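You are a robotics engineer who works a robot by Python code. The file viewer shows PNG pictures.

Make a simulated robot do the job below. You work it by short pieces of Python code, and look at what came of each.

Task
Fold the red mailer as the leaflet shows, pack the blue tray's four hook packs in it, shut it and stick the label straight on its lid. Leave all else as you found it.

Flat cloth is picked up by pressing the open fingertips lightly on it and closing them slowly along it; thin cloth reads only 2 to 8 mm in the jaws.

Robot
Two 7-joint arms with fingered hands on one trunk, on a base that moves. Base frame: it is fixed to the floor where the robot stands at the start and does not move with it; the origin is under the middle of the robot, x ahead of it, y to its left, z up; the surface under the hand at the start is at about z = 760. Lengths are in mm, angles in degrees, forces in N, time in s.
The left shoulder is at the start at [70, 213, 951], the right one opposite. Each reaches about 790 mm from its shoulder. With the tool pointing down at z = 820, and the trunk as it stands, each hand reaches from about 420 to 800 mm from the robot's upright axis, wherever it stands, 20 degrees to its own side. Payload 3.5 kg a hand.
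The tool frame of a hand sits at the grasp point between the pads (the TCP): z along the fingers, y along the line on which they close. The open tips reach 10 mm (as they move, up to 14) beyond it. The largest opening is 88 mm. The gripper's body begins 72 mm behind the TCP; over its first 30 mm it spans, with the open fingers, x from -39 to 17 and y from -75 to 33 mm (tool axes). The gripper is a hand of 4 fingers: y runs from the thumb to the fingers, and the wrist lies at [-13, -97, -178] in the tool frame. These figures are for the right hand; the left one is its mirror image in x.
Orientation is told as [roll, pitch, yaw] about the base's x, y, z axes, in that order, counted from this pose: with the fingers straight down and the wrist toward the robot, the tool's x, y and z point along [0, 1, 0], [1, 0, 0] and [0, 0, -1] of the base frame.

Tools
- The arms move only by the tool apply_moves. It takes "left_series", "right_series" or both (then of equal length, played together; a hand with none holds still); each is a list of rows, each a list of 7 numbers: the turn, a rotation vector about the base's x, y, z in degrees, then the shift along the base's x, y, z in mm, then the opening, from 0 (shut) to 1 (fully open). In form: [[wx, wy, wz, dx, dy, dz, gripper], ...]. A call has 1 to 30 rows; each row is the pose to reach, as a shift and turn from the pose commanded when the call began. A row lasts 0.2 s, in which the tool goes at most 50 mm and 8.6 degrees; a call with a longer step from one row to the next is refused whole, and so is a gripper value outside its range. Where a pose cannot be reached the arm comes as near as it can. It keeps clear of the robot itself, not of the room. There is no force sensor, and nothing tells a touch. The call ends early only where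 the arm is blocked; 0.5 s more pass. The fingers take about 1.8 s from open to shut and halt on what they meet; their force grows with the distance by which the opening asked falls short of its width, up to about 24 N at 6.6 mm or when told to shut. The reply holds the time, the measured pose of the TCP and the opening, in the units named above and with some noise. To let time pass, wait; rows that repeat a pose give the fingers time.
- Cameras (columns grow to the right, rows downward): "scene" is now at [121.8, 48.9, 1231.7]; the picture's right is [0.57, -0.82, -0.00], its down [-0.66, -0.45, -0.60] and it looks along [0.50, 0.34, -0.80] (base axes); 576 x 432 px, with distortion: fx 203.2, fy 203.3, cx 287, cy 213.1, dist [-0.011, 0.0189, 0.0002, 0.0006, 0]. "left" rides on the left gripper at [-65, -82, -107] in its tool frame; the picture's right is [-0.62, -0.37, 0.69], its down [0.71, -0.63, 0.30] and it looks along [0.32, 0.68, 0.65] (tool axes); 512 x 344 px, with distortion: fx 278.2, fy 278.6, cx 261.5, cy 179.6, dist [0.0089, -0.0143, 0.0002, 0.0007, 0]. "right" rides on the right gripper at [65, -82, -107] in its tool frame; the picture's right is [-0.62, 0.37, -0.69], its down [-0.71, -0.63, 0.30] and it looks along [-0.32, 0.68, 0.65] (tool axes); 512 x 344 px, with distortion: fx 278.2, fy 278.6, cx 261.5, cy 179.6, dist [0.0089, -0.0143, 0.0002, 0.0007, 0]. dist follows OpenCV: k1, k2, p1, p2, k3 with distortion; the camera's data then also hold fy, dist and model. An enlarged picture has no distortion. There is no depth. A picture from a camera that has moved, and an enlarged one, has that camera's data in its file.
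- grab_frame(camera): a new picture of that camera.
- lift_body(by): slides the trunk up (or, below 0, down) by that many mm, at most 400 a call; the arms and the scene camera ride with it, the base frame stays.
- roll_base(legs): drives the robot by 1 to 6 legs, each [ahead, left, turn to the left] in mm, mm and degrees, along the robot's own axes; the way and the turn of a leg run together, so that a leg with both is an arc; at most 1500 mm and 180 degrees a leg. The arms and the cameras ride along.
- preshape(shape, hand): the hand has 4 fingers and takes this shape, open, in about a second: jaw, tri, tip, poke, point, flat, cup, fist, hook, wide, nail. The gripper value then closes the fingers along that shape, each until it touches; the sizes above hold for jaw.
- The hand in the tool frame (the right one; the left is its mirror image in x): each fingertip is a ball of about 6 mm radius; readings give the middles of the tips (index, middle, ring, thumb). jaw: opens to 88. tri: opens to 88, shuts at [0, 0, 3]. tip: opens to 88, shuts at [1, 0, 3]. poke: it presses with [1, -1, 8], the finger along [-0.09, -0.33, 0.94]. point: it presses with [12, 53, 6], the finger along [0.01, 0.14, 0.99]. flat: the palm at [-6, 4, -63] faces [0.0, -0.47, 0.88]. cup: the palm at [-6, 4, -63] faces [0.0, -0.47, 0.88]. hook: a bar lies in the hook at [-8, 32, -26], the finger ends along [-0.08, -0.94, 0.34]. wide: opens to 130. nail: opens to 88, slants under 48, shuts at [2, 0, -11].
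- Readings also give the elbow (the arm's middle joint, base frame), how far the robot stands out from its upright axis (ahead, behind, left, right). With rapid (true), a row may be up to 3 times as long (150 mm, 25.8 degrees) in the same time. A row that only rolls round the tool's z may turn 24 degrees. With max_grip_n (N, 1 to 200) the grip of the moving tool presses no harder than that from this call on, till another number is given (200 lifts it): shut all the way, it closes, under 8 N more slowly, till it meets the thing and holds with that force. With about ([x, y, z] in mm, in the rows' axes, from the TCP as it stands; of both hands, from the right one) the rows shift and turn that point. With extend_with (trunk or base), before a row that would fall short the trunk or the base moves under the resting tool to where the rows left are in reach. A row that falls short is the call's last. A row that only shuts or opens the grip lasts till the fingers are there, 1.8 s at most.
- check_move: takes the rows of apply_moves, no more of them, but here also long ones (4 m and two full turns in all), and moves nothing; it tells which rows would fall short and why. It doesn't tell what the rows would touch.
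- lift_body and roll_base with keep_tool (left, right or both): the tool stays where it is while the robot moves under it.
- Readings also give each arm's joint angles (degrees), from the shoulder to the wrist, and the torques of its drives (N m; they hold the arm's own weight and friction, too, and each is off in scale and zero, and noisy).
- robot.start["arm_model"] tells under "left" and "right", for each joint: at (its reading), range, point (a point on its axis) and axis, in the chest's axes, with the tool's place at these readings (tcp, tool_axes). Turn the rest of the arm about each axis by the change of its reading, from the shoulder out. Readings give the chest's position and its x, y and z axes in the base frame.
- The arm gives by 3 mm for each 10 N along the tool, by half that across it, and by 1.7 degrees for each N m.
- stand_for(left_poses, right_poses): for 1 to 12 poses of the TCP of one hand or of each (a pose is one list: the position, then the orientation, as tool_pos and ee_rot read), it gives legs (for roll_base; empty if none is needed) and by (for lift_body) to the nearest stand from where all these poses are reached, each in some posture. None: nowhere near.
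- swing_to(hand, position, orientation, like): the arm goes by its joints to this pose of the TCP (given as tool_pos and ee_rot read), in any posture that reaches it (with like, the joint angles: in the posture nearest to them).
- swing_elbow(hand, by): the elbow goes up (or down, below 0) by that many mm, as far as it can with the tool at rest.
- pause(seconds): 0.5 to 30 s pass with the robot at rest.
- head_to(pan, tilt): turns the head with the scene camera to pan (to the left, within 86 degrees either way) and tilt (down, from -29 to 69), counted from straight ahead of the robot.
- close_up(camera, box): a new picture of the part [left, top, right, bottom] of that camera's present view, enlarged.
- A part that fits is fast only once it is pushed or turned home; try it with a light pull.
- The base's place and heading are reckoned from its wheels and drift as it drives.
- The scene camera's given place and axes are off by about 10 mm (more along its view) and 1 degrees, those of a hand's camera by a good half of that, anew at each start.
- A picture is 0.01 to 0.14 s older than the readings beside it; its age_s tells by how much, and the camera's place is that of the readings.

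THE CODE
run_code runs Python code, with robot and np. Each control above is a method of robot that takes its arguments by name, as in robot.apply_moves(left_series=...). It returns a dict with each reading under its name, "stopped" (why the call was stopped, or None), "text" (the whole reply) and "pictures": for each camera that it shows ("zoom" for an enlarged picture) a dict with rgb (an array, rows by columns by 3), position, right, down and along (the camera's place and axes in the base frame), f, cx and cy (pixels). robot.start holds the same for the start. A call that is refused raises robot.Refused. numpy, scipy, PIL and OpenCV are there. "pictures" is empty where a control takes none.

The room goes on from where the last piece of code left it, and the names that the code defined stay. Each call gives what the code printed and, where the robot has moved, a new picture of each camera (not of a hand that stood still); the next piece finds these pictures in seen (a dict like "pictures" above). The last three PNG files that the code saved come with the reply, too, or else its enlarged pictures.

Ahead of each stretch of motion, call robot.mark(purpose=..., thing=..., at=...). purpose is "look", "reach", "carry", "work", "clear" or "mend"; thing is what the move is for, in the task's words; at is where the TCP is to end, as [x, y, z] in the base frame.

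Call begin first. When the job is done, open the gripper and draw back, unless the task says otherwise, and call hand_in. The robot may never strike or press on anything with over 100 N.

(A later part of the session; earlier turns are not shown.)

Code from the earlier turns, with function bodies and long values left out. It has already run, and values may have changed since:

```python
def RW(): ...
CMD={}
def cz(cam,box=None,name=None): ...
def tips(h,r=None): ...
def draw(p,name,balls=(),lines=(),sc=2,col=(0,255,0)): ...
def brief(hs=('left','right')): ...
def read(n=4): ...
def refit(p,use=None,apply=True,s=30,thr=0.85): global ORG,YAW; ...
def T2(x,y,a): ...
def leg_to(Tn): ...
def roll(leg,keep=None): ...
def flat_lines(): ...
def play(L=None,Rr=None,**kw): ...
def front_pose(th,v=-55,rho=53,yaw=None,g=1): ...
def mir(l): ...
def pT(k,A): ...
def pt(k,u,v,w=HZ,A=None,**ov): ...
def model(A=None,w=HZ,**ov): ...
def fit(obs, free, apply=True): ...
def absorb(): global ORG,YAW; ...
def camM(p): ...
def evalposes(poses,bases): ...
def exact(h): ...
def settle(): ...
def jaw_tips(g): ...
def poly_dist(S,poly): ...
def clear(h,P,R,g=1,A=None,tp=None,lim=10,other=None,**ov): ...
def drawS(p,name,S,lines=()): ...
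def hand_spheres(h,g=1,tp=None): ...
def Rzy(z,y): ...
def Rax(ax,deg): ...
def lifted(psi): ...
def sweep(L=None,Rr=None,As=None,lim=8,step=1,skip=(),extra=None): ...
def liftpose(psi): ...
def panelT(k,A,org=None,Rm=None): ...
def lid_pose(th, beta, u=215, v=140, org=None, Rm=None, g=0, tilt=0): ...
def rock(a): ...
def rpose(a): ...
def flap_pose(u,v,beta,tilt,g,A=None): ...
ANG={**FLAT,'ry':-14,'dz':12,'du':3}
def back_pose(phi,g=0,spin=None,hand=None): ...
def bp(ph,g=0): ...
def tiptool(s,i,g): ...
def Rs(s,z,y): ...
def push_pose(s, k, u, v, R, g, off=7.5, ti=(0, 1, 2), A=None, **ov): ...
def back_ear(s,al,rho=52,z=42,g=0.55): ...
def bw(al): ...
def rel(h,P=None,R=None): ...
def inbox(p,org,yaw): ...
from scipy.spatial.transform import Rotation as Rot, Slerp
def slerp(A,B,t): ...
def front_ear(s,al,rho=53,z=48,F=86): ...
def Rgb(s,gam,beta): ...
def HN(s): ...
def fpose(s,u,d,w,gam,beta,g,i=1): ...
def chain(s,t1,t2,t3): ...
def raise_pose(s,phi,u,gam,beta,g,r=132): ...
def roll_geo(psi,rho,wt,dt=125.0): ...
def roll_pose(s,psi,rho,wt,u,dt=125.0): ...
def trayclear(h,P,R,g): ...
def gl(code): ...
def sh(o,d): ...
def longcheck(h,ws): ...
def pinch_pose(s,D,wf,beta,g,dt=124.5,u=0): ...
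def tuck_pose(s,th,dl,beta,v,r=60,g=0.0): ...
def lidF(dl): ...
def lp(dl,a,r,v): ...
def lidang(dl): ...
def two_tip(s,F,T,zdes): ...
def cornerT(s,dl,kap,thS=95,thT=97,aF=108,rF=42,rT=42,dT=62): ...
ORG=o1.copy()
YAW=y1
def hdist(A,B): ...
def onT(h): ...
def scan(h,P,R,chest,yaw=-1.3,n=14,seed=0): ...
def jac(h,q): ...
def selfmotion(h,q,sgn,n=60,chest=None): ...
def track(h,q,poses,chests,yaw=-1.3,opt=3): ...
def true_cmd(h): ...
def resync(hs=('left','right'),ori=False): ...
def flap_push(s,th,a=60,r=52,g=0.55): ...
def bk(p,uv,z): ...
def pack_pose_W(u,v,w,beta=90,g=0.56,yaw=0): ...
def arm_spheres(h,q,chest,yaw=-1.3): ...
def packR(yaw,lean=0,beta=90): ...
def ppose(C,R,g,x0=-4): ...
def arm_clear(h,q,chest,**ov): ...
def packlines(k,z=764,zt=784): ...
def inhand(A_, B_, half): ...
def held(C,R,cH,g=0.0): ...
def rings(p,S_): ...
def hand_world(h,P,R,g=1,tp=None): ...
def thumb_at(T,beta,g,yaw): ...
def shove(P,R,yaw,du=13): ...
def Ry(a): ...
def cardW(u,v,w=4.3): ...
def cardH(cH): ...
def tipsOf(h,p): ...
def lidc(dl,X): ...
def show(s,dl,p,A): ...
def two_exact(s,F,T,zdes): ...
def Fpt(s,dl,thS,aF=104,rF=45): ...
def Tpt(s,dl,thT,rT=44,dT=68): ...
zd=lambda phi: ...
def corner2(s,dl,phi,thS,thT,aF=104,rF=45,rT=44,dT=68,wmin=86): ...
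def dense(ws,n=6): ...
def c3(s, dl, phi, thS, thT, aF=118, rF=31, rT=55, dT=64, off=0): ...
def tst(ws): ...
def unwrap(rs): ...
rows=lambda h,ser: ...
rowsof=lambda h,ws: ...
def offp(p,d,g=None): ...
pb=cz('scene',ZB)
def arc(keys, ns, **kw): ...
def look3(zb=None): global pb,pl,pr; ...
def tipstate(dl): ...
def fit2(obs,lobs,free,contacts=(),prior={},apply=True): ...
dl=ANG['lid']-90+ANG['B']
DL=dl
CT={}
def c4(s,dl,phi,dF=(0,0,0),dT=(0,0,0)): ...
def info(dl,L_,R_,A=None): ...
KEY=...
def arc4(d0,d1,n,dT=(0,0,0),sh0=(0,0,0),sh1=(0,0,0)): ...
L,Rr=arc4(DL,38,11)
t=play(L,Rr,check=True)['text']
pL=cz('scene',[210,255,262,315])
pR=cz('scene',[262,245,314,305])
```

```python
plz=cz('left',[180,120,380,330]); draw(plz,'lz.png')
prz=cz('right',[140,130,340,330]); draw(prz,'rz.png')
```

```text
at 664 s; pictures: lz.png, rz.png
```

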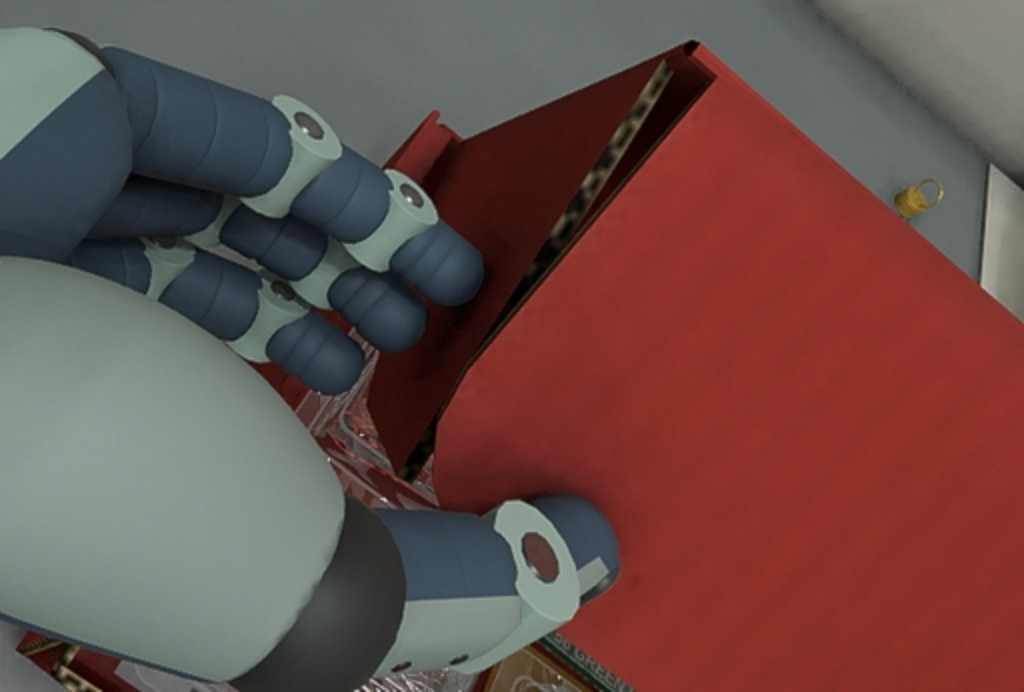

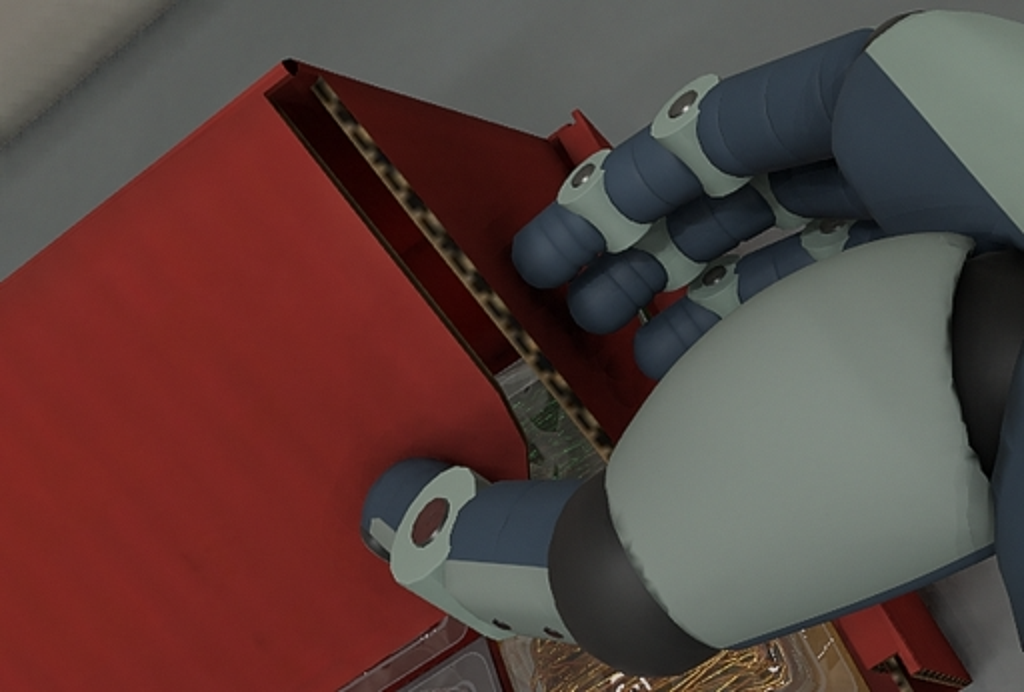

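```python
obs=[(pb,(299,744),'F',(-158,114.5)),(pb,(883,621),'F',(-158,-114.5)),
(pL,(195,152),'lid',(312,108.5)),(pR,(579,101),'lid',(312,-108.5)),(plz,(692,48),'lid',(312,108.5)),(prz,(290,66),'lid',(312,-108.5)),
(plz,(405,474),'LL',(282,177.5)),(plz,(466,371),'T',(367,103,0)),(prz,(494,378),'T',(367,-103,0))]
lobs=[(pb,(600,749),'floor',(-80,100,0),(-80,-100,0)),(pb,(800,706),'floor',(-80,100,0),(-80,-100,0)),(pb,(400,794),'floor',(-80,100,0),(-80,-100,0)),
(plz,(467,137),'lid',(170,108.5,0.5),(305,108.5,0.5)),(prz,(548,138),'lid',(170,-108.5,0.5),(305,-108.5,0.5)),
(pL,(500,505),'T',(385,85,0),(385,-85,0)),(pR,(400,516),'T',(385,85,0),(385,-85,0)),
(prz,(600,442),'LR',(282,-177.5),(305,-107.5)),(prz,(450,252),'LR',(282,-177.5),(305,-107.5)),(plz,(560,235),'LL',(282,177.5),(305,107.5))]
ANG['lid']=lidang(28)
fit2(obs,lobs,['du','dv','rz','B','lid','T','LL','LR'],contacts=[(tips('left')[3],'T'),(tips('right')[3],'T')])
absorb(); print(ORG,YAW); dl=ANG['lid']-90+ANG['B']; print('dl',dl); tipstate(dl)
draw(pb,'b.png',lines=model()); draw(plz,'l.png',lines=model()); draw(prz,'r.png',lines=model())
```

```text
{'du': -0.3, 'dv': 0.1, 'rz': -0.1, 'B': 94.6, 'lid': 24.4, 'T': 106.6, 'LL': 100.8, 'LR': 93.3} 
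res [ 1.8 -0.  -2.4  0.9 -2.  -2.2  1.  -2.7 -2.3 -1.8  2.2 -2.7 -0.3  1.7
 -3.7  1.5  4.6  2.9  0.2  0.1 -0.4  0.3  0.1 -2.6 -1.2 -0.6  1.2 -1.2
  0.8 -0.5]
[513.947434   246.09706407 759.5       ] -1.6036692648567656
dl 28.94593656141528
left arv [[111.1, 38.1, 107.8], [102.9, 49.7, 109.5], [96.3, 63.3, 112.6], [142.7, 59.8, 79.3]] flap by finger [100.9  96.4  92.2] tuck by thumb 107.8 w [159.1 146.3 133.9 176.2]
right arv [[112.5, 36.1, -112.1], [104.6, 47.6, -113.3], [98.0, 60.4, -117.3], [144.7, 57.3, -85.2]] flap by finger [94.6 92.1 87.8] tuck by thumb 106.6 w [161.2 148.7 136.8 179.2]
at 664 s; pictures: b.png, l.png, r.png
```

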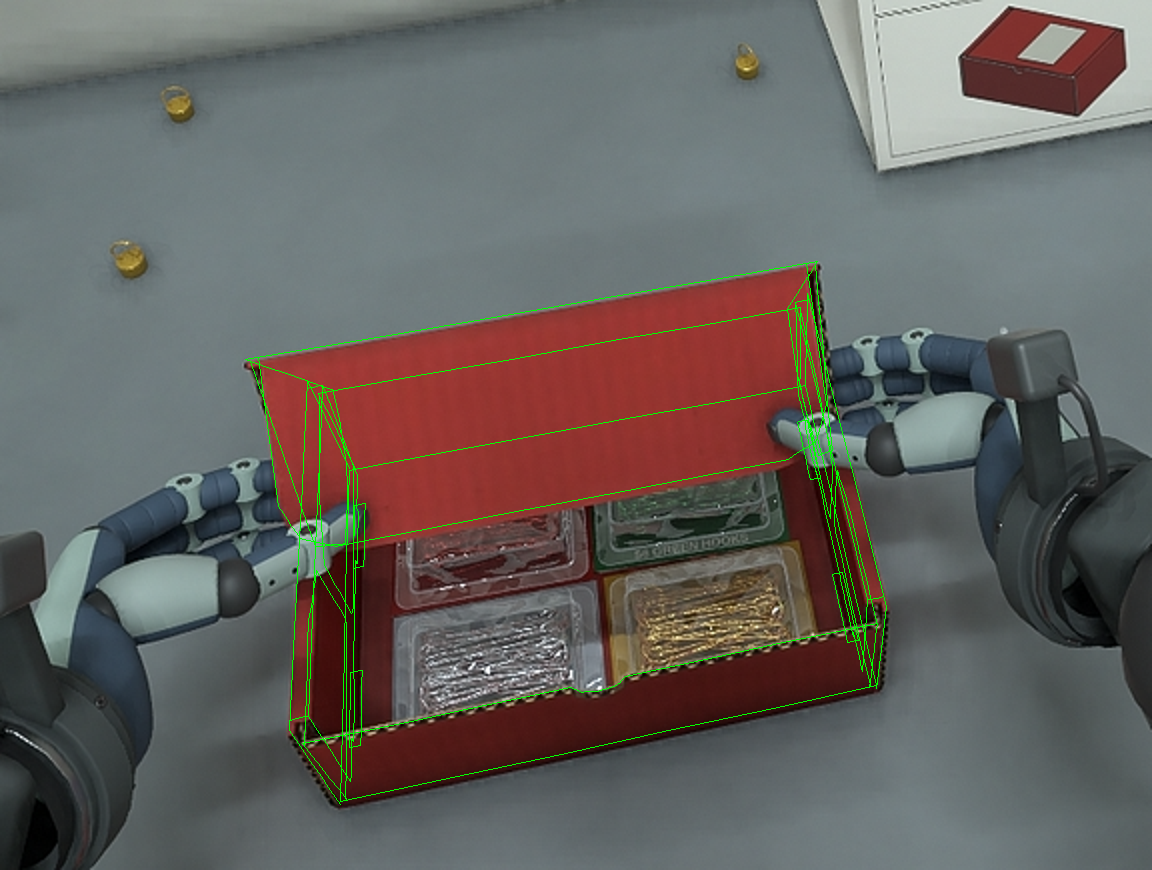

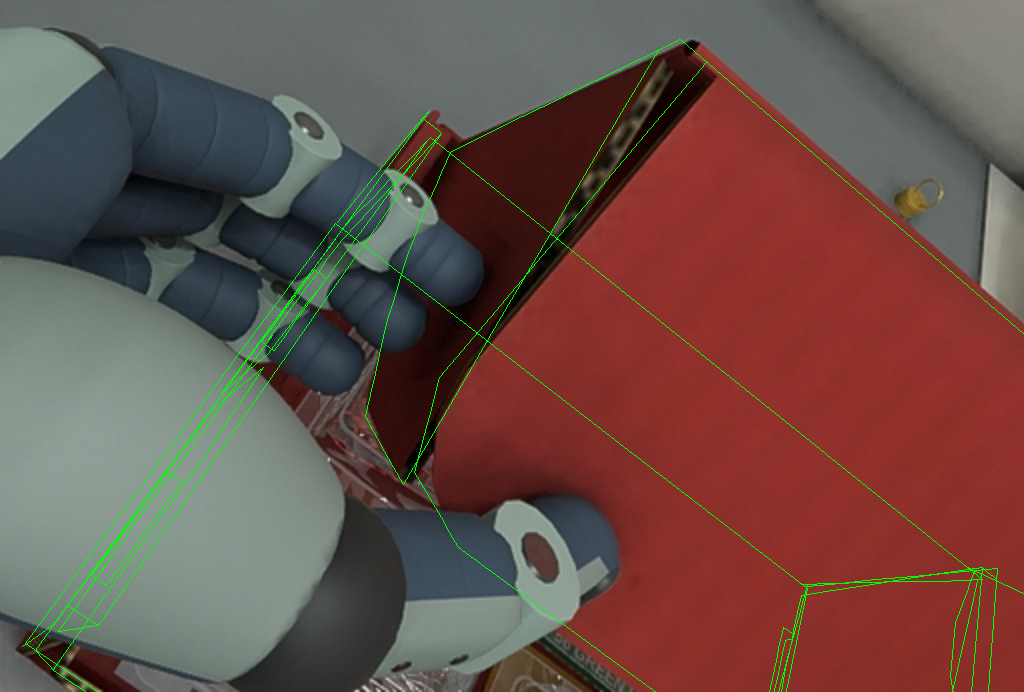

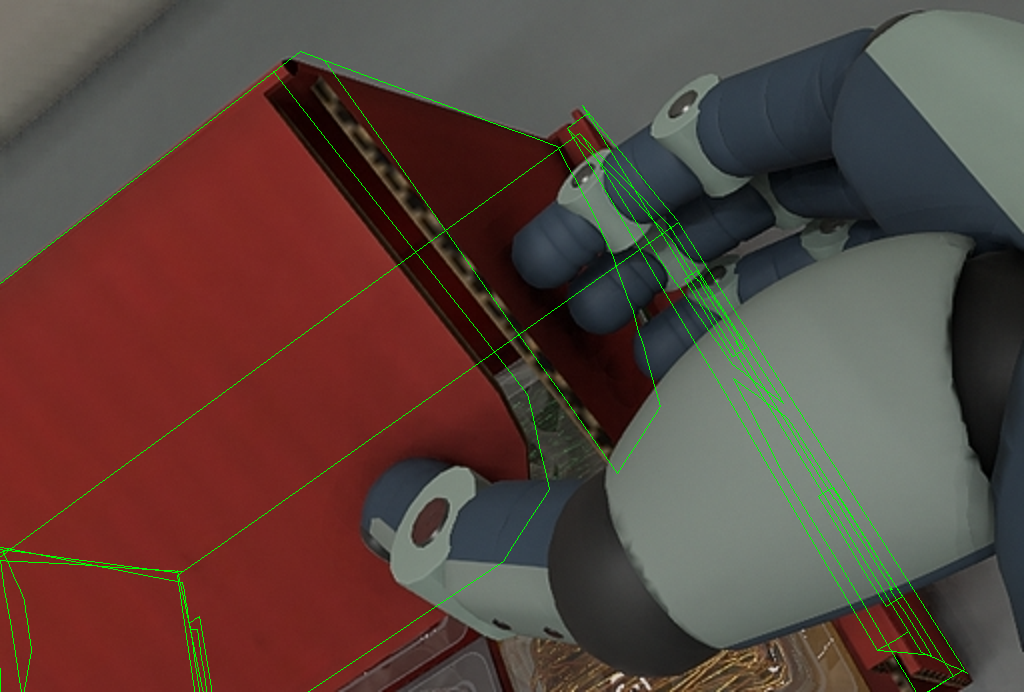

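```python
DL=dl; 
for h,s in(('left',1),('right',-1)):
    Lc=lidc(DL,tipsOf(h,CMD[h])); CT[s]=dict(F=Lc[0].copy(),T=Lc[3].copy()); print(h,Lc.round(1).tolist(),'z',(RW().T@CMD[h][1][:,2]).round(2))
def Tl(th,r,v,gap=0):
    t=np.radians(th); return np.array([154+r*np.cos(t)+(7.5+gap)*np.sin(t),r*np.sin(t)-(7.5+gap)*np.cos(t),v])
def c5(s,dl,F,T,zl):
    # zl: wanted finger direction in lid axes (A,R,v)
    H,A_,R_=lidF(dl); return two_exact(s,lp(dl,*F),lp(dl,*T),zl[0]*A_+zl[1]*R_+np.array([0,zl[2],0.]))
H,A_,R_=lidF(DL); z0=RW().T@CMD['left'][1][:,2]; zl0=np.array([z0@A_,z0@R_,z0[1]]); print(zl0.round(2))
PIV=[(CT[1]['F'],CT[1]['T'],zl0),
 ((114,30,119),Tl(106,56,79,2.5),zl0),
 ((114,-2,122),Tl(106,52,79,4),(-0.62,0.1,-0.78)),
 ((112,-24,108),Tl(106,48,78,4),(-0.8,0.3,-0.55)),
 ((108,-20,86),Tl(106,45,76,4),(-0.8,0.5,-0.3)),
 ((106,-10.5,78),Tl(105,44,75,1),(-0.75,0.6,-0.25))]
def keypath(s,dl,keys,ns):
    out=[]
    for a,b,n in zip(keys[:-1],keys[1:],ns):
        for t in np.linspace(0,1,n+1)[1:]: out.append(c5(s,dl,*[np.array(x,float)*(1-t)+np.array(y,float)*t for x,y in zip(a,b)]))
    return out
L=keypath(1,DL,PIV,[2,5,6,5,3]); prev=CMD['left']
for p in L:
    print(lidc(DL,tipsOf('left',p)).round(0).tolist(),'g %.2f'%p[2],'turn %.1f'%np.degrees(Rot.from_matrix(p[1]@prev[1].T).magnitude()),clear('left',*p,lim=6),round(hdist(hand_world('left',*p),hand_world('right',*CMD['right'])))); prev=p
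play(L,None,check=True)
```

```text
left [[109.2, 39.3, 107.9], [102.0, 51.3, 107.8], [96.9, 64.5, 110.3], [141.9, 62.7, 78.8]] z [ 0.5  -0.8  -0.32]
right [[109.0, 34.7, -111.2], [101.9, 46.7, -111.7], [96.8, 59.8, -114.8], [141.8, 59.5, -83.1]] z [ 0.47  0.81 -0.35]
[-0.52 -0.28 -0.8 ]
[[112.0, 35.0, 113.0], [104.0, 47.0, 114.0], [99.0, 60.0, 116.0], [145.0, 60.0, 79.0]] g 0.48 turn 4.0 {'LL:tip': 5, 'T:tip': 1} 150
[[114.0, 30.0, 119.0], [106.0, 42.0, 119.0], [101.0, 55.0, 122.0], [148.0, 57.0, 79.0]] g 0.53 turn 3.3 {'T:tip': 3} 150
[[114.0, 24.0, 120.0], [106.0, 35.0, 121.0], [101.0, 48.0, 125.0], [149.0, 56.0, 79.0]] g 0.57 turn 6.0 {'T:tip': 3} 150
[[114.0, 17.0, 120.0], [106.0, 28.0, 123.0], [101.0, 41.0, 128.0], [149.0, 55.0, 79.0]] g 0.62 turn 5.7 {'T:tip': 4} 150
[[114.0, 11.0, 121.0], [106.0, 22.0, 125.0], [101.0, 33.0, 131.0], [150.0, 55.0, 79.0]] g 0.66 turn 5.3 {'T:tip': 4} 150
[[114.0, 4.0, 121.0], [106.0, 15.0, 127.0], [102.0, 26.0, 134.0], [150.0, 54.0, 79.0]] g 0.71 turn 4.9 {'T:tip': 4} 150
[[114.0, -2.0, 122.0], [106.0, 8.0, 128.0], [102.0, 19.0, 137.0], [151.0, 53.0, 79.0]] g 0.77 turn 4.5 {'T:tip': 4} 151
[[114.0, -6.0, 120.0], [106.0, 4.0, 127.0], [102.0, 14.0, 136.0], [151.0, 53.0, 79.0]] g 0.78 turn 3.9 {'lid:tip': 6, 'LL:tip': 6, 'T:tip': 4} 150
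[[113.0, -9.0, 117.0], [106.0, -0.0, 125.0], [103.0, 10.0, 135.0], [151.0, 52.0, 79.0]] g 0.80 turn 4.0 {'T:tip': 4} 150
[[113.0, -13.0, 115.0], [106.0, -4.0, 124.0], [103.0, 5.0, 134.0], [151.0, 51.0, 79.0]] g 0.81 turn 4.0 {'T:tip': 4} 150
[[113.0, -17.0, 113.0], [106.0, -8.0, 122.0], [103.0, 0.0, 133.0], [151.0, 51.0, 78.0]] g 0.83 turn 3.9 {'T:tip': 4} 150
[[112.0, -20.0, 110.0], [106.0, -12.0, 120.0], [104.0, -5.0, 132.0], [152.0, 50.0, 78.0]] g 0.86 turn 3.9 {'T:tip': 4} 150
[[112.0, -24.0, 108.0], [106.0, -17.0, 119.0], [104.0, -10.0, 131.0], [152.0, 49.0, 78.0]] g 0.88 turn 3.8 {'T:tip': 4} 150
[[111.0, -23.0, 104.0], [106.0, -16.0, 115.0], [105.0, -10.0, 127.0], [152.0, 49.0, 78.0]] g 0.86 turn 4.1 {'T:tip': 4} 149
[[110.0, -22.0, 99.0], [106.0, -16.0, 111.0], [105.0, -10.0, 124.0], [152.0, 48.0, 77.0]] g 0.83 turn 4.3 {'T:tip': 4} 149
[[110.0, -22.0, 95.0], [106.0, -16.0, 107.0], [105.0, -11.0, 120.0], [152.0, 48.0, 77.0]] g 0.82 turn 4.4 {'T:tip': 4} 149
[[109.0, -21.0, 90.0], [105.0, -16.0, 103.0], [105.0, -12.0, 117.0], [152.0, 47.0, 76.0]] g 0.80 turn 4.4 {'T:tip': 4} 147
[[108.0, -20.0, 86.0], [105.0, -16.0, 99.0], [105.0, -13.0, 113.0], [153.0, 46.0, 76.0]] g 0.78 turn 4.5 {'T:tip': 4} 141
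[[107.0, -17.0, 83.0], [104.0, -13.0, 96.0], [105.0, -10.0, 111.0], [152.0, 46.0, 76.0]] g 0.75 turn 2.4 {'lid:tip': 3, 'LL:tip': 3, 'T:tip': 4} 140
[[107.0, -14.0, 81.0], [104.0, -10.0, 94.0], [104.0, -8.0, 108.0], [151.0, 45.0, 75.0]] g 0.71 turn 2.6 {'lid:tip': 0, 'LL:tip': 0, 'T:tip': 3} 139
[[106.0, -10.0, 78.0], [103.0, -7.0, 91.0], [104.0, -6.0, 106.0], [151.0, 45.0, 75.0]] g 0.67 turn 2.7 {'lid:tip': -2, 'LL:tip': -2, 'T:tip': 2} 138
every row is in reach
left fingertips at the last pose, as now bent (base frame): [[534.0, 322.0, 940.0], [534.0, 336.0, 937.0], [535.0, 350.0, 936.0], [487.0, 322.0, 948.0]]
at 664 s; pictures: scene
```

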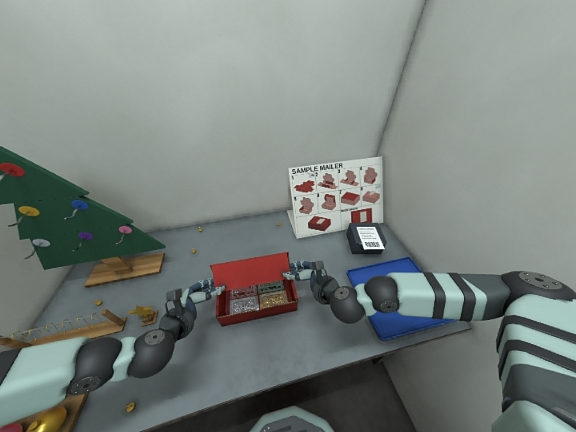

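```python
z0=RW().T@CMD['right'][1][:,2]; zr0=np.array([z0@A_,z0@R_,z0[1]]); print(zr0.round(2))
Fr=CT[-1]['F']
J1=[(Fr,CT[-1]['T'],zr0),(Fr,Tl(106,56,-83,5),zr0),(Fr,Tl(106,40,-82,5),zr0+[-0.08,0.05,0]),(Fr,Tl(106.5,38,-82,0),zr0+[-0.08,0.05,0])]
Rr=keypath(-1,DL,J1,[2,4,2]); prev=CMD['right']
for p in Rr:
    Lc=lidc(DL,tipsOf('right',p)); r_=np.hypot(Lc[:3,1],abs(Lc[:3,2])-107.5); th=np.degrees(np.arctan2(Lc[:3,1],abs(Lc[:3,2])-107.5)+np.arcsin(7.5/r_))
    print(Lc.round(0).tolist(),th.round(0),'g %.2f'%p[2],'turn %.1f'%np.degrees(Rot.from_matrix(p[1]@prev[1].T).magnitude()),clear('right',*p,lim=6)); prev=p
play(None,Rr,check=True)
PIV=[(CT[1]['F'],CT[1]['T'],zl0),
 ((114,28,120),Tl(105,55,79,3),zl0),
 ((114,-6,122),Tl(104,50,78,5),(-0.62,0.1,-0.78)),
 ((112,-30,104),Tl(104,44,75,5),(-0.8,0.3,-0.55)),
 ((108,-26,76),Tl(104,42,70,5),(-0.8,0.5,-0.3)),
 ((106,-11.5,64),Tl(104,42,67,3),(-0.75,0.6,-0.22))]
L=keypath(1,DL,PIV,[2,4,4,4,3]); prev=CMD['left']
for p in L:
    print(lidc(DL,tipsOf('left',p)).round(0).tolist(),'g %.2f'%p[2],'turn %.1f'%np.degrees(Rot.from_matrix(p[1]@prev[1].T).magnitude()),clear('left',*p,lim=6,T=103),round(hdist(hand_world('left',*p),hand_world('right',*Rr[-1])))); prev=p
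play(L,None,check=True)
```

```text
[-0.53 -0.24  0.81]
[[109.0, 35.0, -111.0], [102.0, 47.0, -111.0], [98.0, 60.0, -114.0], [146.0, 58.0, -83.0]] [96. 95. 91.] g 0.45 turn 4.0 {'LR:tip': -2, 'T:tip': 2}
[[109.0, 35.0, -111.0], [103.0, 47.0, -111.0], [99.0, 61.0, -113.0], [151.0, 57.0, -83.0]] [96. 95. 92.] g 0.49 turn 3.6 {'LR:tip': -2, 'T:tip': 6}
[[109.0, 35.0, -111.0], [104.0, 48.0, -110.0], [101.0, 62.0, -112.0], [152.0, 53.0, -83.0]] [96. 95. 92.] g 0.48 turn 4.3 {'LR:tip': -2, 'T:tip': 5}
[[109.0, 35.0, -111.0], [105.0, 48.0, -110.0], [103.0, 62.0, -112.0], [153.0, 50.0, -83.0]] [96. 96. 93.] g 0.48 turn 4.3 {'LR:tip': -2, 'T:tip': 5}
[[109.0, 35.0, -111.0], [106.0, 48.0, -110.0], [105.0, 62.0, -111.0], [154.0, 46.0, -82.0]] [96. 96. 94.] g 0.48 turn 4.3 {'LR:tip': -3, 'T:tip': 5}
[[109.0, 35.0, -111.0], [107.0, 48.0, -109.0], [106.0, 63.0, -110.0], [155.0, 42.0, -82.0]] [96. 97. 95.] g 0.48 turn 4.2 {'LR:tip': -3, 'T:tip': 5}
[[109.0, 35.0, -111.0], [107.0, 48.0, -109.0], [107.0, 63.0, -109.0], [153.0, 40.0, -82.0]] [96. 97. 95.] g 0.46 turn 2.2 {'LR:tip': -3, 'T:tip': 3}
[[109.0, 35.0, -111.0], [107.0, 48.0, -109.0], [108.0, 63.0, -109.0], [150.0, 39.0, -82.0]] [96. 97. 96.] g 0.44 turn 2.3 {'LR:tip': -3, 'T:tip': 0}
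every row is in reach
right fingertips at the last pose, as now bent (base frame): [[499.0, 136.0, 920.0], [489.0, 137.0, 911.0], [476.0, 137.0, 904.0], [480.0, 163.0, 954.0]]
[[112.0, 34.0, 114.0], [104.0, 45.0, 114.0], [99.0, 59.0, 116.0], [146.0, 59.0, 79.0]] g 0.49 turn 3.7 {'LL:tip': 5, 'T:tip': -2} 150
[[114.0, 28.0, 120.0], [106.0, 40.0, 120.0], [101.0, 53.0, 123.0], [150.0, 56.0, 79.0]] g 0.56 turn 3.0 {'T:tip': 1} 150
[[114.0, 20.0, 120.0], [106.0, 31.0, 122.0], [101.0, 44.0, 127.0], [151.0, 55.0, 79.0]] g 0.61 turn 7.4 {'T:tip': 2} 150
[[114.0, 11.0, 121.0], [106.0, 22.0, 125.0], [101.0, 34.0, 130.0], [152.0, 54.0, 79.0]] g 0.67 turn 6.9 {'T:tip': 3} 149
[[114.0, 3.0, 121.0], [106.0, 13.0, 126.0], [101.0, 24.0, 134.0], [153.0, 53.0, 78.0]] g 0.74 turn 6.3 {'T:tip': 3} 149
[[114.0, -6.0, 122.0], [106.0, 4.0, 128.0], [102.0, 15.0, 137.0], [154.0, 52.0, 78.0]] g 0.81 turn 5.7 {'T:tip': 4} 149
[[114.0, -12.0, 117.0], [106.0, -2.0, 125.0], [102.0, 7.0, 134.0], [154.0, 50.0, 77.0]] g 0.83 turn 6.0 {'T:tip': 4} 148
[[113.0, -18.0, 113.0], [106.0, -9.0, 122.0], [103.0, -0.0, 132.0], [155.0, 49.0, 77.0]] g 0.86 turn 6.1 {'T:tip': 4} 147
[[113.0, -24.0, 108.0], [106.0, -16.0, 118.0], [103.0, -8.0, 130.0], [155.0, 47.0, 76.0]] g 0.88 turn 6.0 {'T:tip': 4} 146
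[[112.0, -30.0, 104.0], [106.0, -23.0, 115.0], [104.0, -16.0, 127.0], [155.0, 46.0, 75.0]] g 0.92 turn 5.9 {'T:tip': 4} 145
[[111.0, -29.0, 97.0], [106.0, -22.0, 108.0], [104.0, -17.0, 121.0], [156.0, 45.0, 74.0]] g 0.89 turn 5.4 {'T:tip': 4} 144
[[110.0, -28.0, 90.0], [105.0, -22.0, 102.0], [104.0, -17.0, 115.0], [156.0, 45.0, 73.0]] g 0.87 turn 5.6 {'T:tip': 4} 143
[[109.0, -27.0, 83.0], [105.0, -22.0, 96.0], [104.0, -19.0, 109.0], [156.0, 44.0, 71.0]] g 0.85 turn 5.7 {'T:tip': 4} 141
[[108.0, -26.0, 76.0], [104.0, -22.0, 89.0], [104.0, -20.0, 103.0], [156.0, 44.0, 70.0]] g 0.83 turn 5.8 {'T:tip': 4} 140
[[107.0, -21.0, 72.0], [104.0, -18.0, 85.0], [104.0, -16.0, 99.0], [155.0, 44.0, 69.0]] g 0.79 turn 3.2 {'T:tip': 4} 139
[[107.0, -16.0, 68.0], [103.0, -14.0, 81.0], [104.0, -12.0, 96.0], [155.0, 43.0, 68.0]] g 0.74 turn 3.5 {'lid:tip': 5, 'T:tip': 3} 138
[[106.0, -11.0, 64.0], [103.0, -9.0, 78.0], [103.0, -9.0, 92.0], [154.0, 43.0, 67.0]] g 0.69 turn 3.7 {'lid:tip': 1, 'T:tip': 2} 135
every row is in reach
left fingertips at the last pose, as now bent (base frame): [[534.0, 309.0, 941.0], [535.0, 323.0, 938.0], [537.0, 337.0, 937.0], [487.0, 313.0, 951.0]]
at 664 s; pictures: scene
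```

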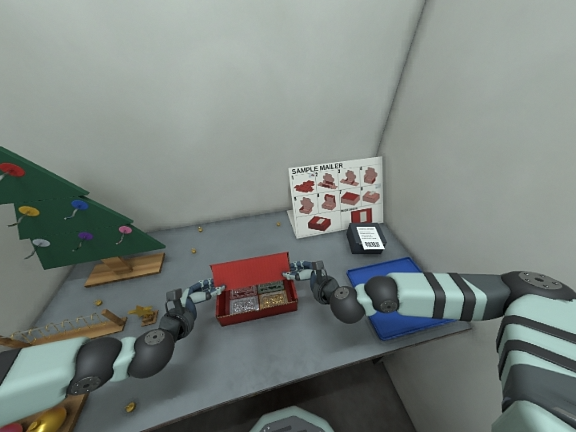

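```python
zr1=zr0+np.array([-0.22,0.12,0.02])
J1=[(Fr,CT[-1]['T'],zr0),(Fr,Tl(106,56,-83,5),zr0+[-0.04,0.02,0]),(Fr,Tl(106,40,-82,5),zr1),(Fr,Tl(106.5,38,-82,0),zr1)]
Rr=keypath(-1,DL,J1,[2,4,2]); prev=CMD['right']
for p in Rr:
    Lc=lidc(DL,tipsOf('right',p)); r_=np.hypot(Lc[:3,1],abs(Lc[:3,2])-107.5); th=np.degrees(np.arctan2(Lc[:3,1],abs(Lc[:3,2])-107.5)+np.arcsin(7.5/r_))
    print(th.round(0),'turn %.1f'%np.degrees(Rot.from_matrix(p[1]@prev[1].T).magnitude()),clear('right',*p,lim=6)); prev=p
t=play(None,Rr,check=True)['text']; assert t.startswith('every row')
robot.mark(purpose='mend',thing='mailer tuck',at=Rr[-1][0].round(0).tolist())
play(None,Rr); look3(); tipstate(DL)
```

```text
[96. 94. 91.] turn 4.1 {'LR:tip': -2, 'T:tip': 2}
[96. 95. 91.] turn 3.7 {'LR:tip': -2, 'T:tip': 6}
[96. 95. 91.] turn 4.6 {'LR:tip': -2, 'T:tip': 5}
[96. 95. 92.] turn 4.5 {'LR:tip': -2, 'T:tip': 5}
[96. 95. 92.] turn 4.4 {'LR:tip': -2, 'T:tip': 5}
[96. 96. 93.] turn 4.3 {'LR:tip': -2, 'T:tip': 5}
[96. 96. 93.] turn 2.2 {'LR:tip': -2, 'T:tip': 3}
[96. 96. 94.] turn 2.3 {'LR:tip': -2, 'T:tip': 0}
every row is in reach
right fingertips at the last pose, as now bent (base frame): [[499.0, 136.0, 920.0], [488.0, 136.0, 911.0], [476.0, 135.0, 905.0], [481.0, 163.0, 954.0]]
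t 666.2 stopped None chest [4.3, 249.8, 1141.2]
left W [-33.8  97.3 164.8] rpy [-69.   25.8  41.2] err [1.8 0.5 0.4] [-0.   0.2 -0.3] w 37.1 jaw 
   q [105.8, 51.8, 40.8, 135.0, -4.4, 54.3, 24.5] tq [9.29, -0.9, 4.08, 1.23, -0.67, 0.1, -0.17] 
   tips [[-4.7, 23.1, 2.7], [8.4, 24.3, 2.8], [23.5, 25.6, 0.0], [-0.2, -25.9, 1.5]] elb [273.9, 676.8, 1175.1]
right W [ -24.9 -100.7  177.2] rpy [ 48.5  46.9 -57.1] err [ 0.5 -1.   1.1] [ 0.2  0.2 -0.2] w 38.8 jaw 
   q [94.7, 49.9, 84.9, 126.0, 59.8, 24.1, 71.5] tq [10.73, -0.05, 5.88, -0.24, -0.82, 0.22, -0.02] 
   tips [[5.4, 24.1, 4.4], [-10.7, 25.2, 3.1], [-23.2, 26.3, 0.4], [0.2, -26.4, 1.3]] elb [270.6, -174.0, 1157.1]
left arv [[110.0, 38.6, 108.8], [102.9, 49.6, 109.5], [96.3, 63.2, 112.5], [143.2, 61.6, 80.7]] flap by finger [99.3 96.4 92.2] tuck by thumb 106.8 w [157.8 146.3 133.9 175.8]
right arv [[110.0, 33.4, -111.5], [109.3, 49.6, -111.6], [109.5, 62.3, -113.2], [153.0, 37.5, -84.6]] flap by finger [96.  93.9 91.7] tuck by thumb 103.1 w [160.4 151.9 145.9 196. ]
at 666 s; pictures: scene, right, b.png, l.png, r.png
```

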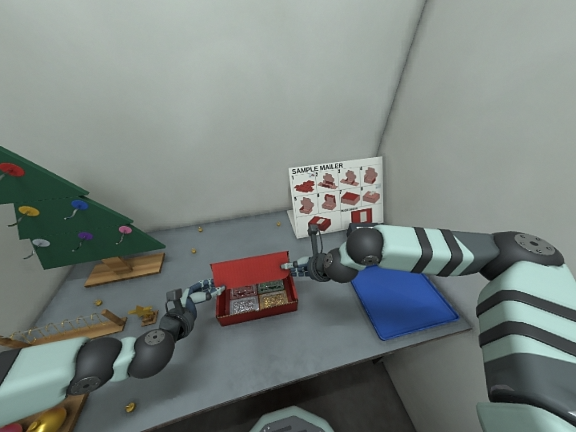

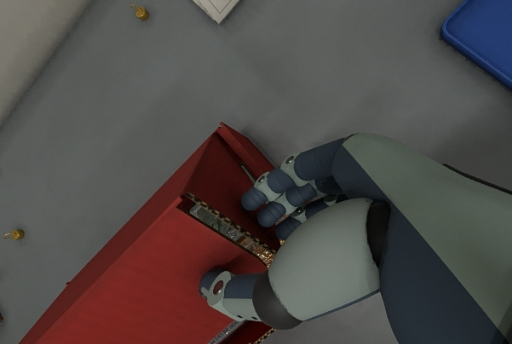

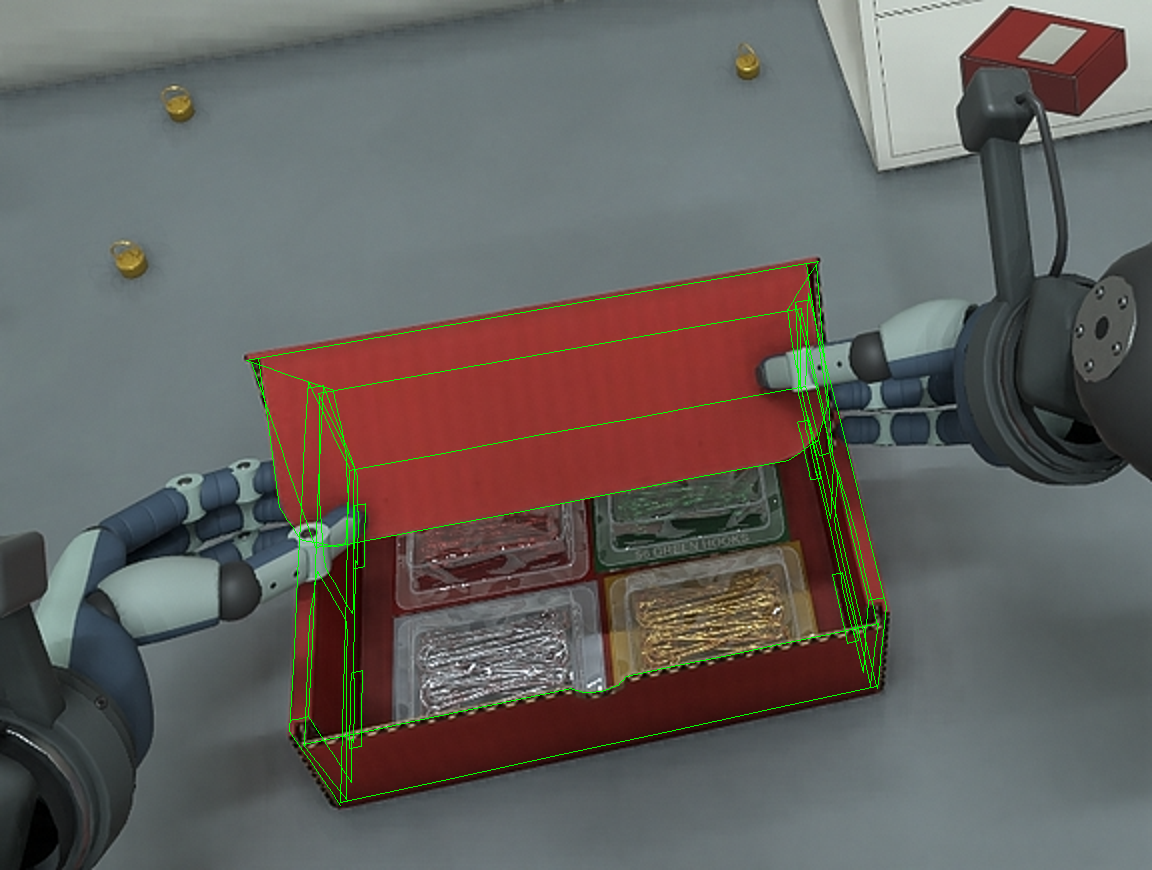

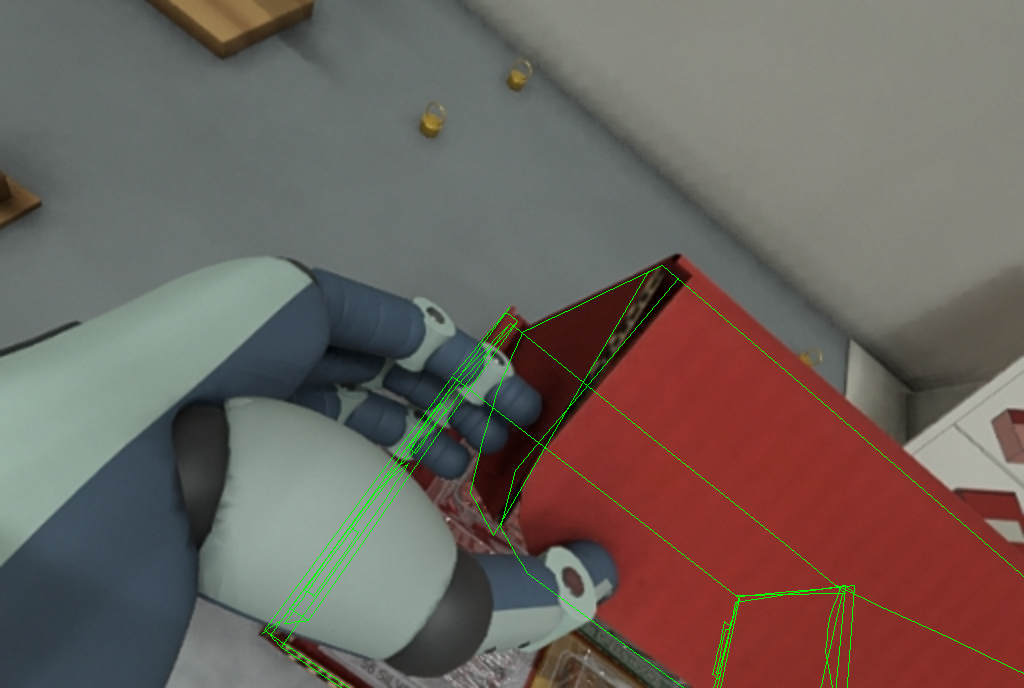

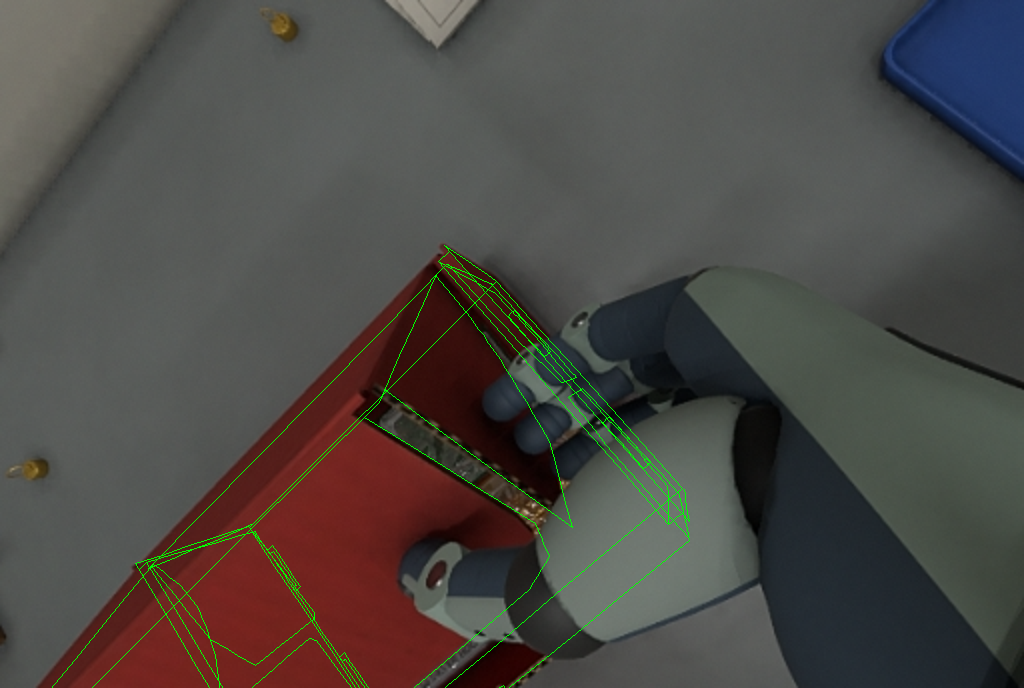

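```python
PIV=[(CT[1]['F'],CT[1]['T'],zl0),
 ((114,28,121),Tl(104,55,79,3),zl0),
 ((114,-8,124),Tl(103,48,78,5),(-0.62,0.1,-0.78)),
 ((112,-34,106),Tl(103,41,75,5),(-0.8,0.3,-0.55))]
L=keypath(1,DL,PIV,[2,4,4]); prev=CMD['left']
for p in L:
    print('g %.2f'%p[2],'turn %.1f'%np.degrees(Rot.from_matrix(p[1]@prev[1].T).magnitude()),clear('left',*p,lim=6,T=103,lid=lidang(27))); prev=p
t=play(L,None,check=True)['text']; assert t.startswith('every row')
robot.mark(purpose='mend',thing='mailer lid',at=L[-1][0].round(0).tolist())
play(L,None); look3(); tipstate(DL)
```

```text
g 0.50 turn 3.7 {'T:tip': -3}
g 0.57 turn 3.0 {'T:tip': 1}
g 0.63 turn 7.3 {'T:tip': 2}
g 0.69 turn 6.8 {'T:tip': 3}
g 0.76 turn 6.2 {'T:tip': 4}
g 0.83 turn 5.7 {'T:tip': 4}
g 0.85 turn 6.0 {'T:tip': 5}
g 0.88 turn 6.1 {'T:tip': 5}
g 0.91 turn 6.0 {'T:tip': 5}
g 0.94 turn 5.9 {'T:tip': 5}
every row is in reach
left fingertips at the last pose, as now bent (base frame): [[543.0, 342.0, 954.0], [540.0, 353.0, 947.0], [537.0, 366.0, 941.0], [496.0, 329.0, 955.0]]
t 668.7 stopped None chest [4.1, 250.6, 1142.3]
left W [  2.8  93.8 195.5] rpy [-33.5   2.8  21.7] err [-0.3  0.2 -0.5] [-0.2  0.2 -0.4] w 78.8 jaw 
   q [128.0, 34.5, 44.4, 123.7, 35.3, 27.5, 22.1] tq [12.01, -0.86, 4.53, -1.77, -0.55, 0.53, -0.01] 
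   tips [[-5.7, 47.5, 3.3], [8.6, 47.5, 2.4], [23.0, 47.1, 0.9], [0.5, -47.7, 2.5]] elb [292.1, 605.7, 1281.3]
right W [ -25.1 -101.1  177.7] rpy [ 48.6  46.9 -57.1] err [ 0.3 -1.4  1.6] [ 0.3  0.2 -0.3] w 38.1 jaw 
   q [94.9, 49.9, 85.0, 126.1, 59.9, 23.9, 71.6] tq [9.89, -0.92, 4.85, -0.83, -0.47, 0.37, -0.01] 
   tips [[5.4, 24.1, 4.4], [-9.7, 25.5, 4.2], [-23.2, 26.3, 0.4], [-0.6, -26.3, 2.5]] elb [270.6, -174.0, 1157.1]
left arv [[110.5, -34.4, 105.3], [106.6, -26.6, 116.7], [103.4, -18.7, 128.3], [156.0, 43.9, 75.3]] flap by finger [-81.2 -55.6 -26.3] tuck by thumb 97.3 w [193.6 186.4 179.8 195.5]
right arv [[110.6, 33.3, -111.9], [109.0, 48.4, -111.4], [110.0, 62.2, -113.6], [152.7, 38.1, -84.0]] flap by finger [95.3 94.3 91.3] tuck by thumb 103.3 w [160.9 152.2 146.4 195.5]
at 669 s; pictures: scene, left, b.png, l.png, r.png
```

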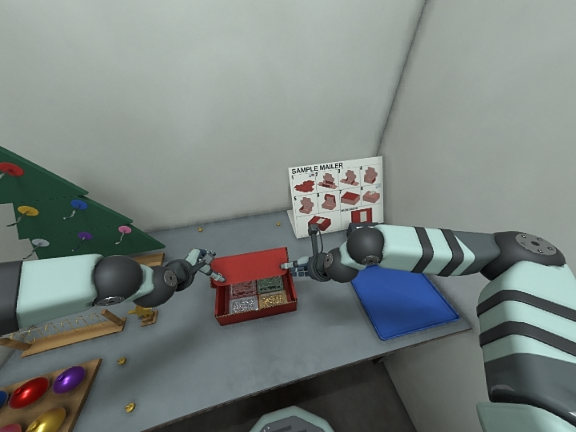

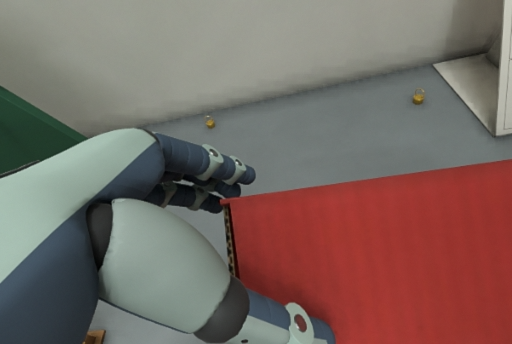

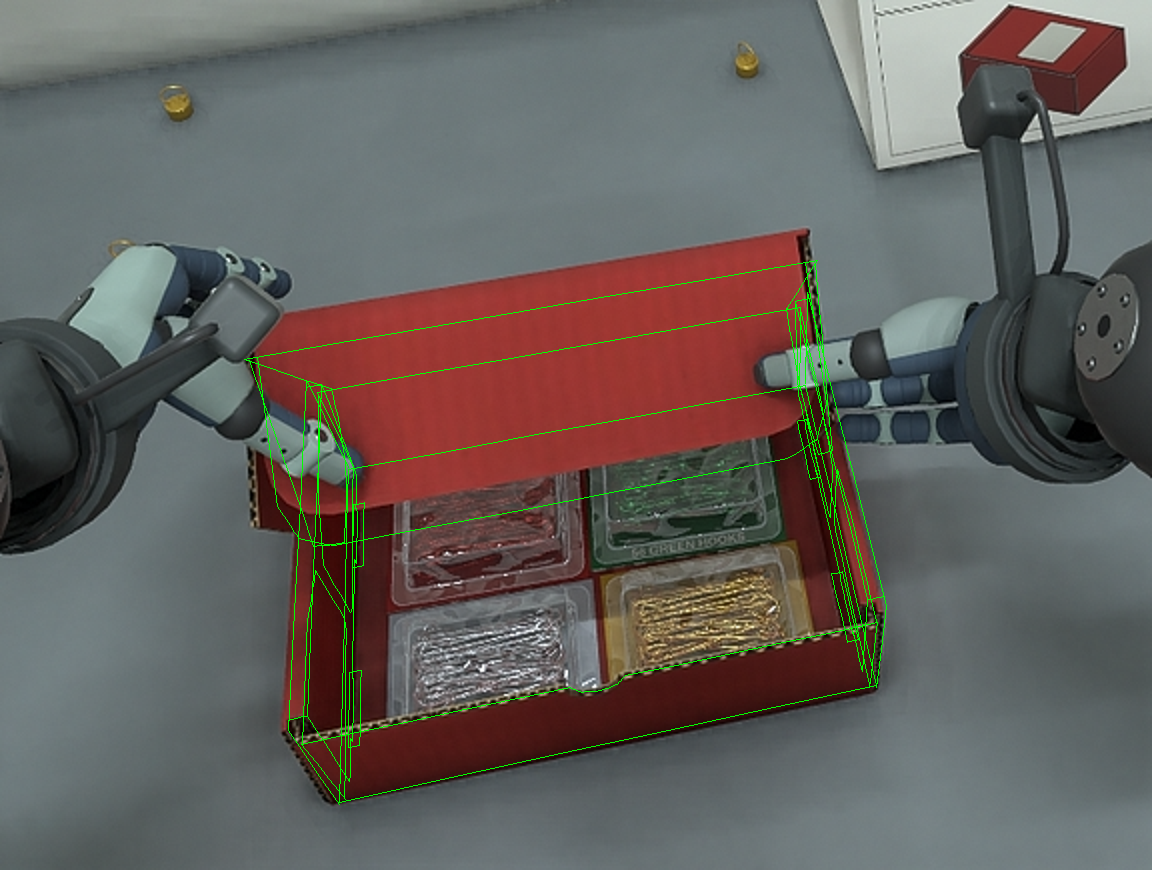

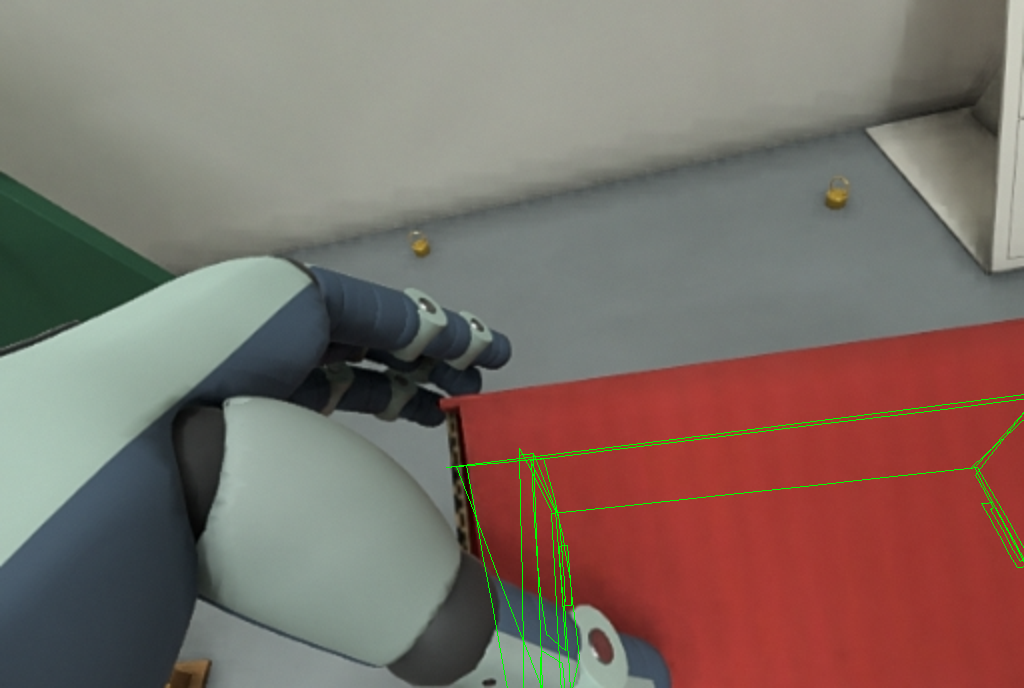

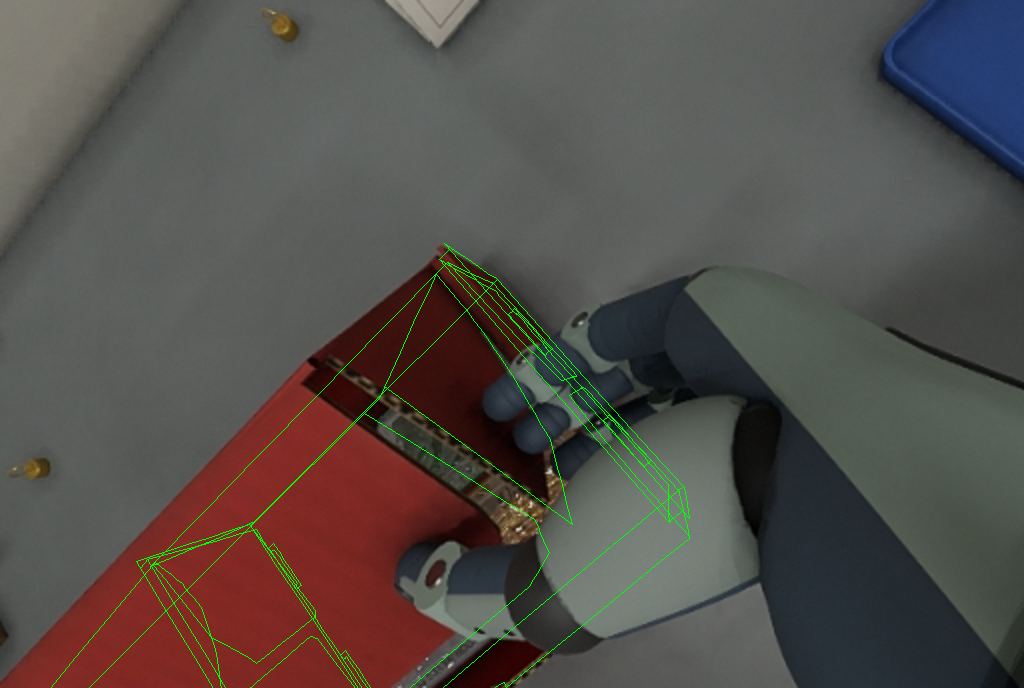

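```python
draw(pb,'b0.png')
pL=cz('scene',[200,262,250,312]); draw(pL,'bl.png')
prz=cz('right',[130,110,330,310]); draw(prz,'rz.png')
```

```text
at 669 s; pictures: b0.png, bl.png, rz.png
```

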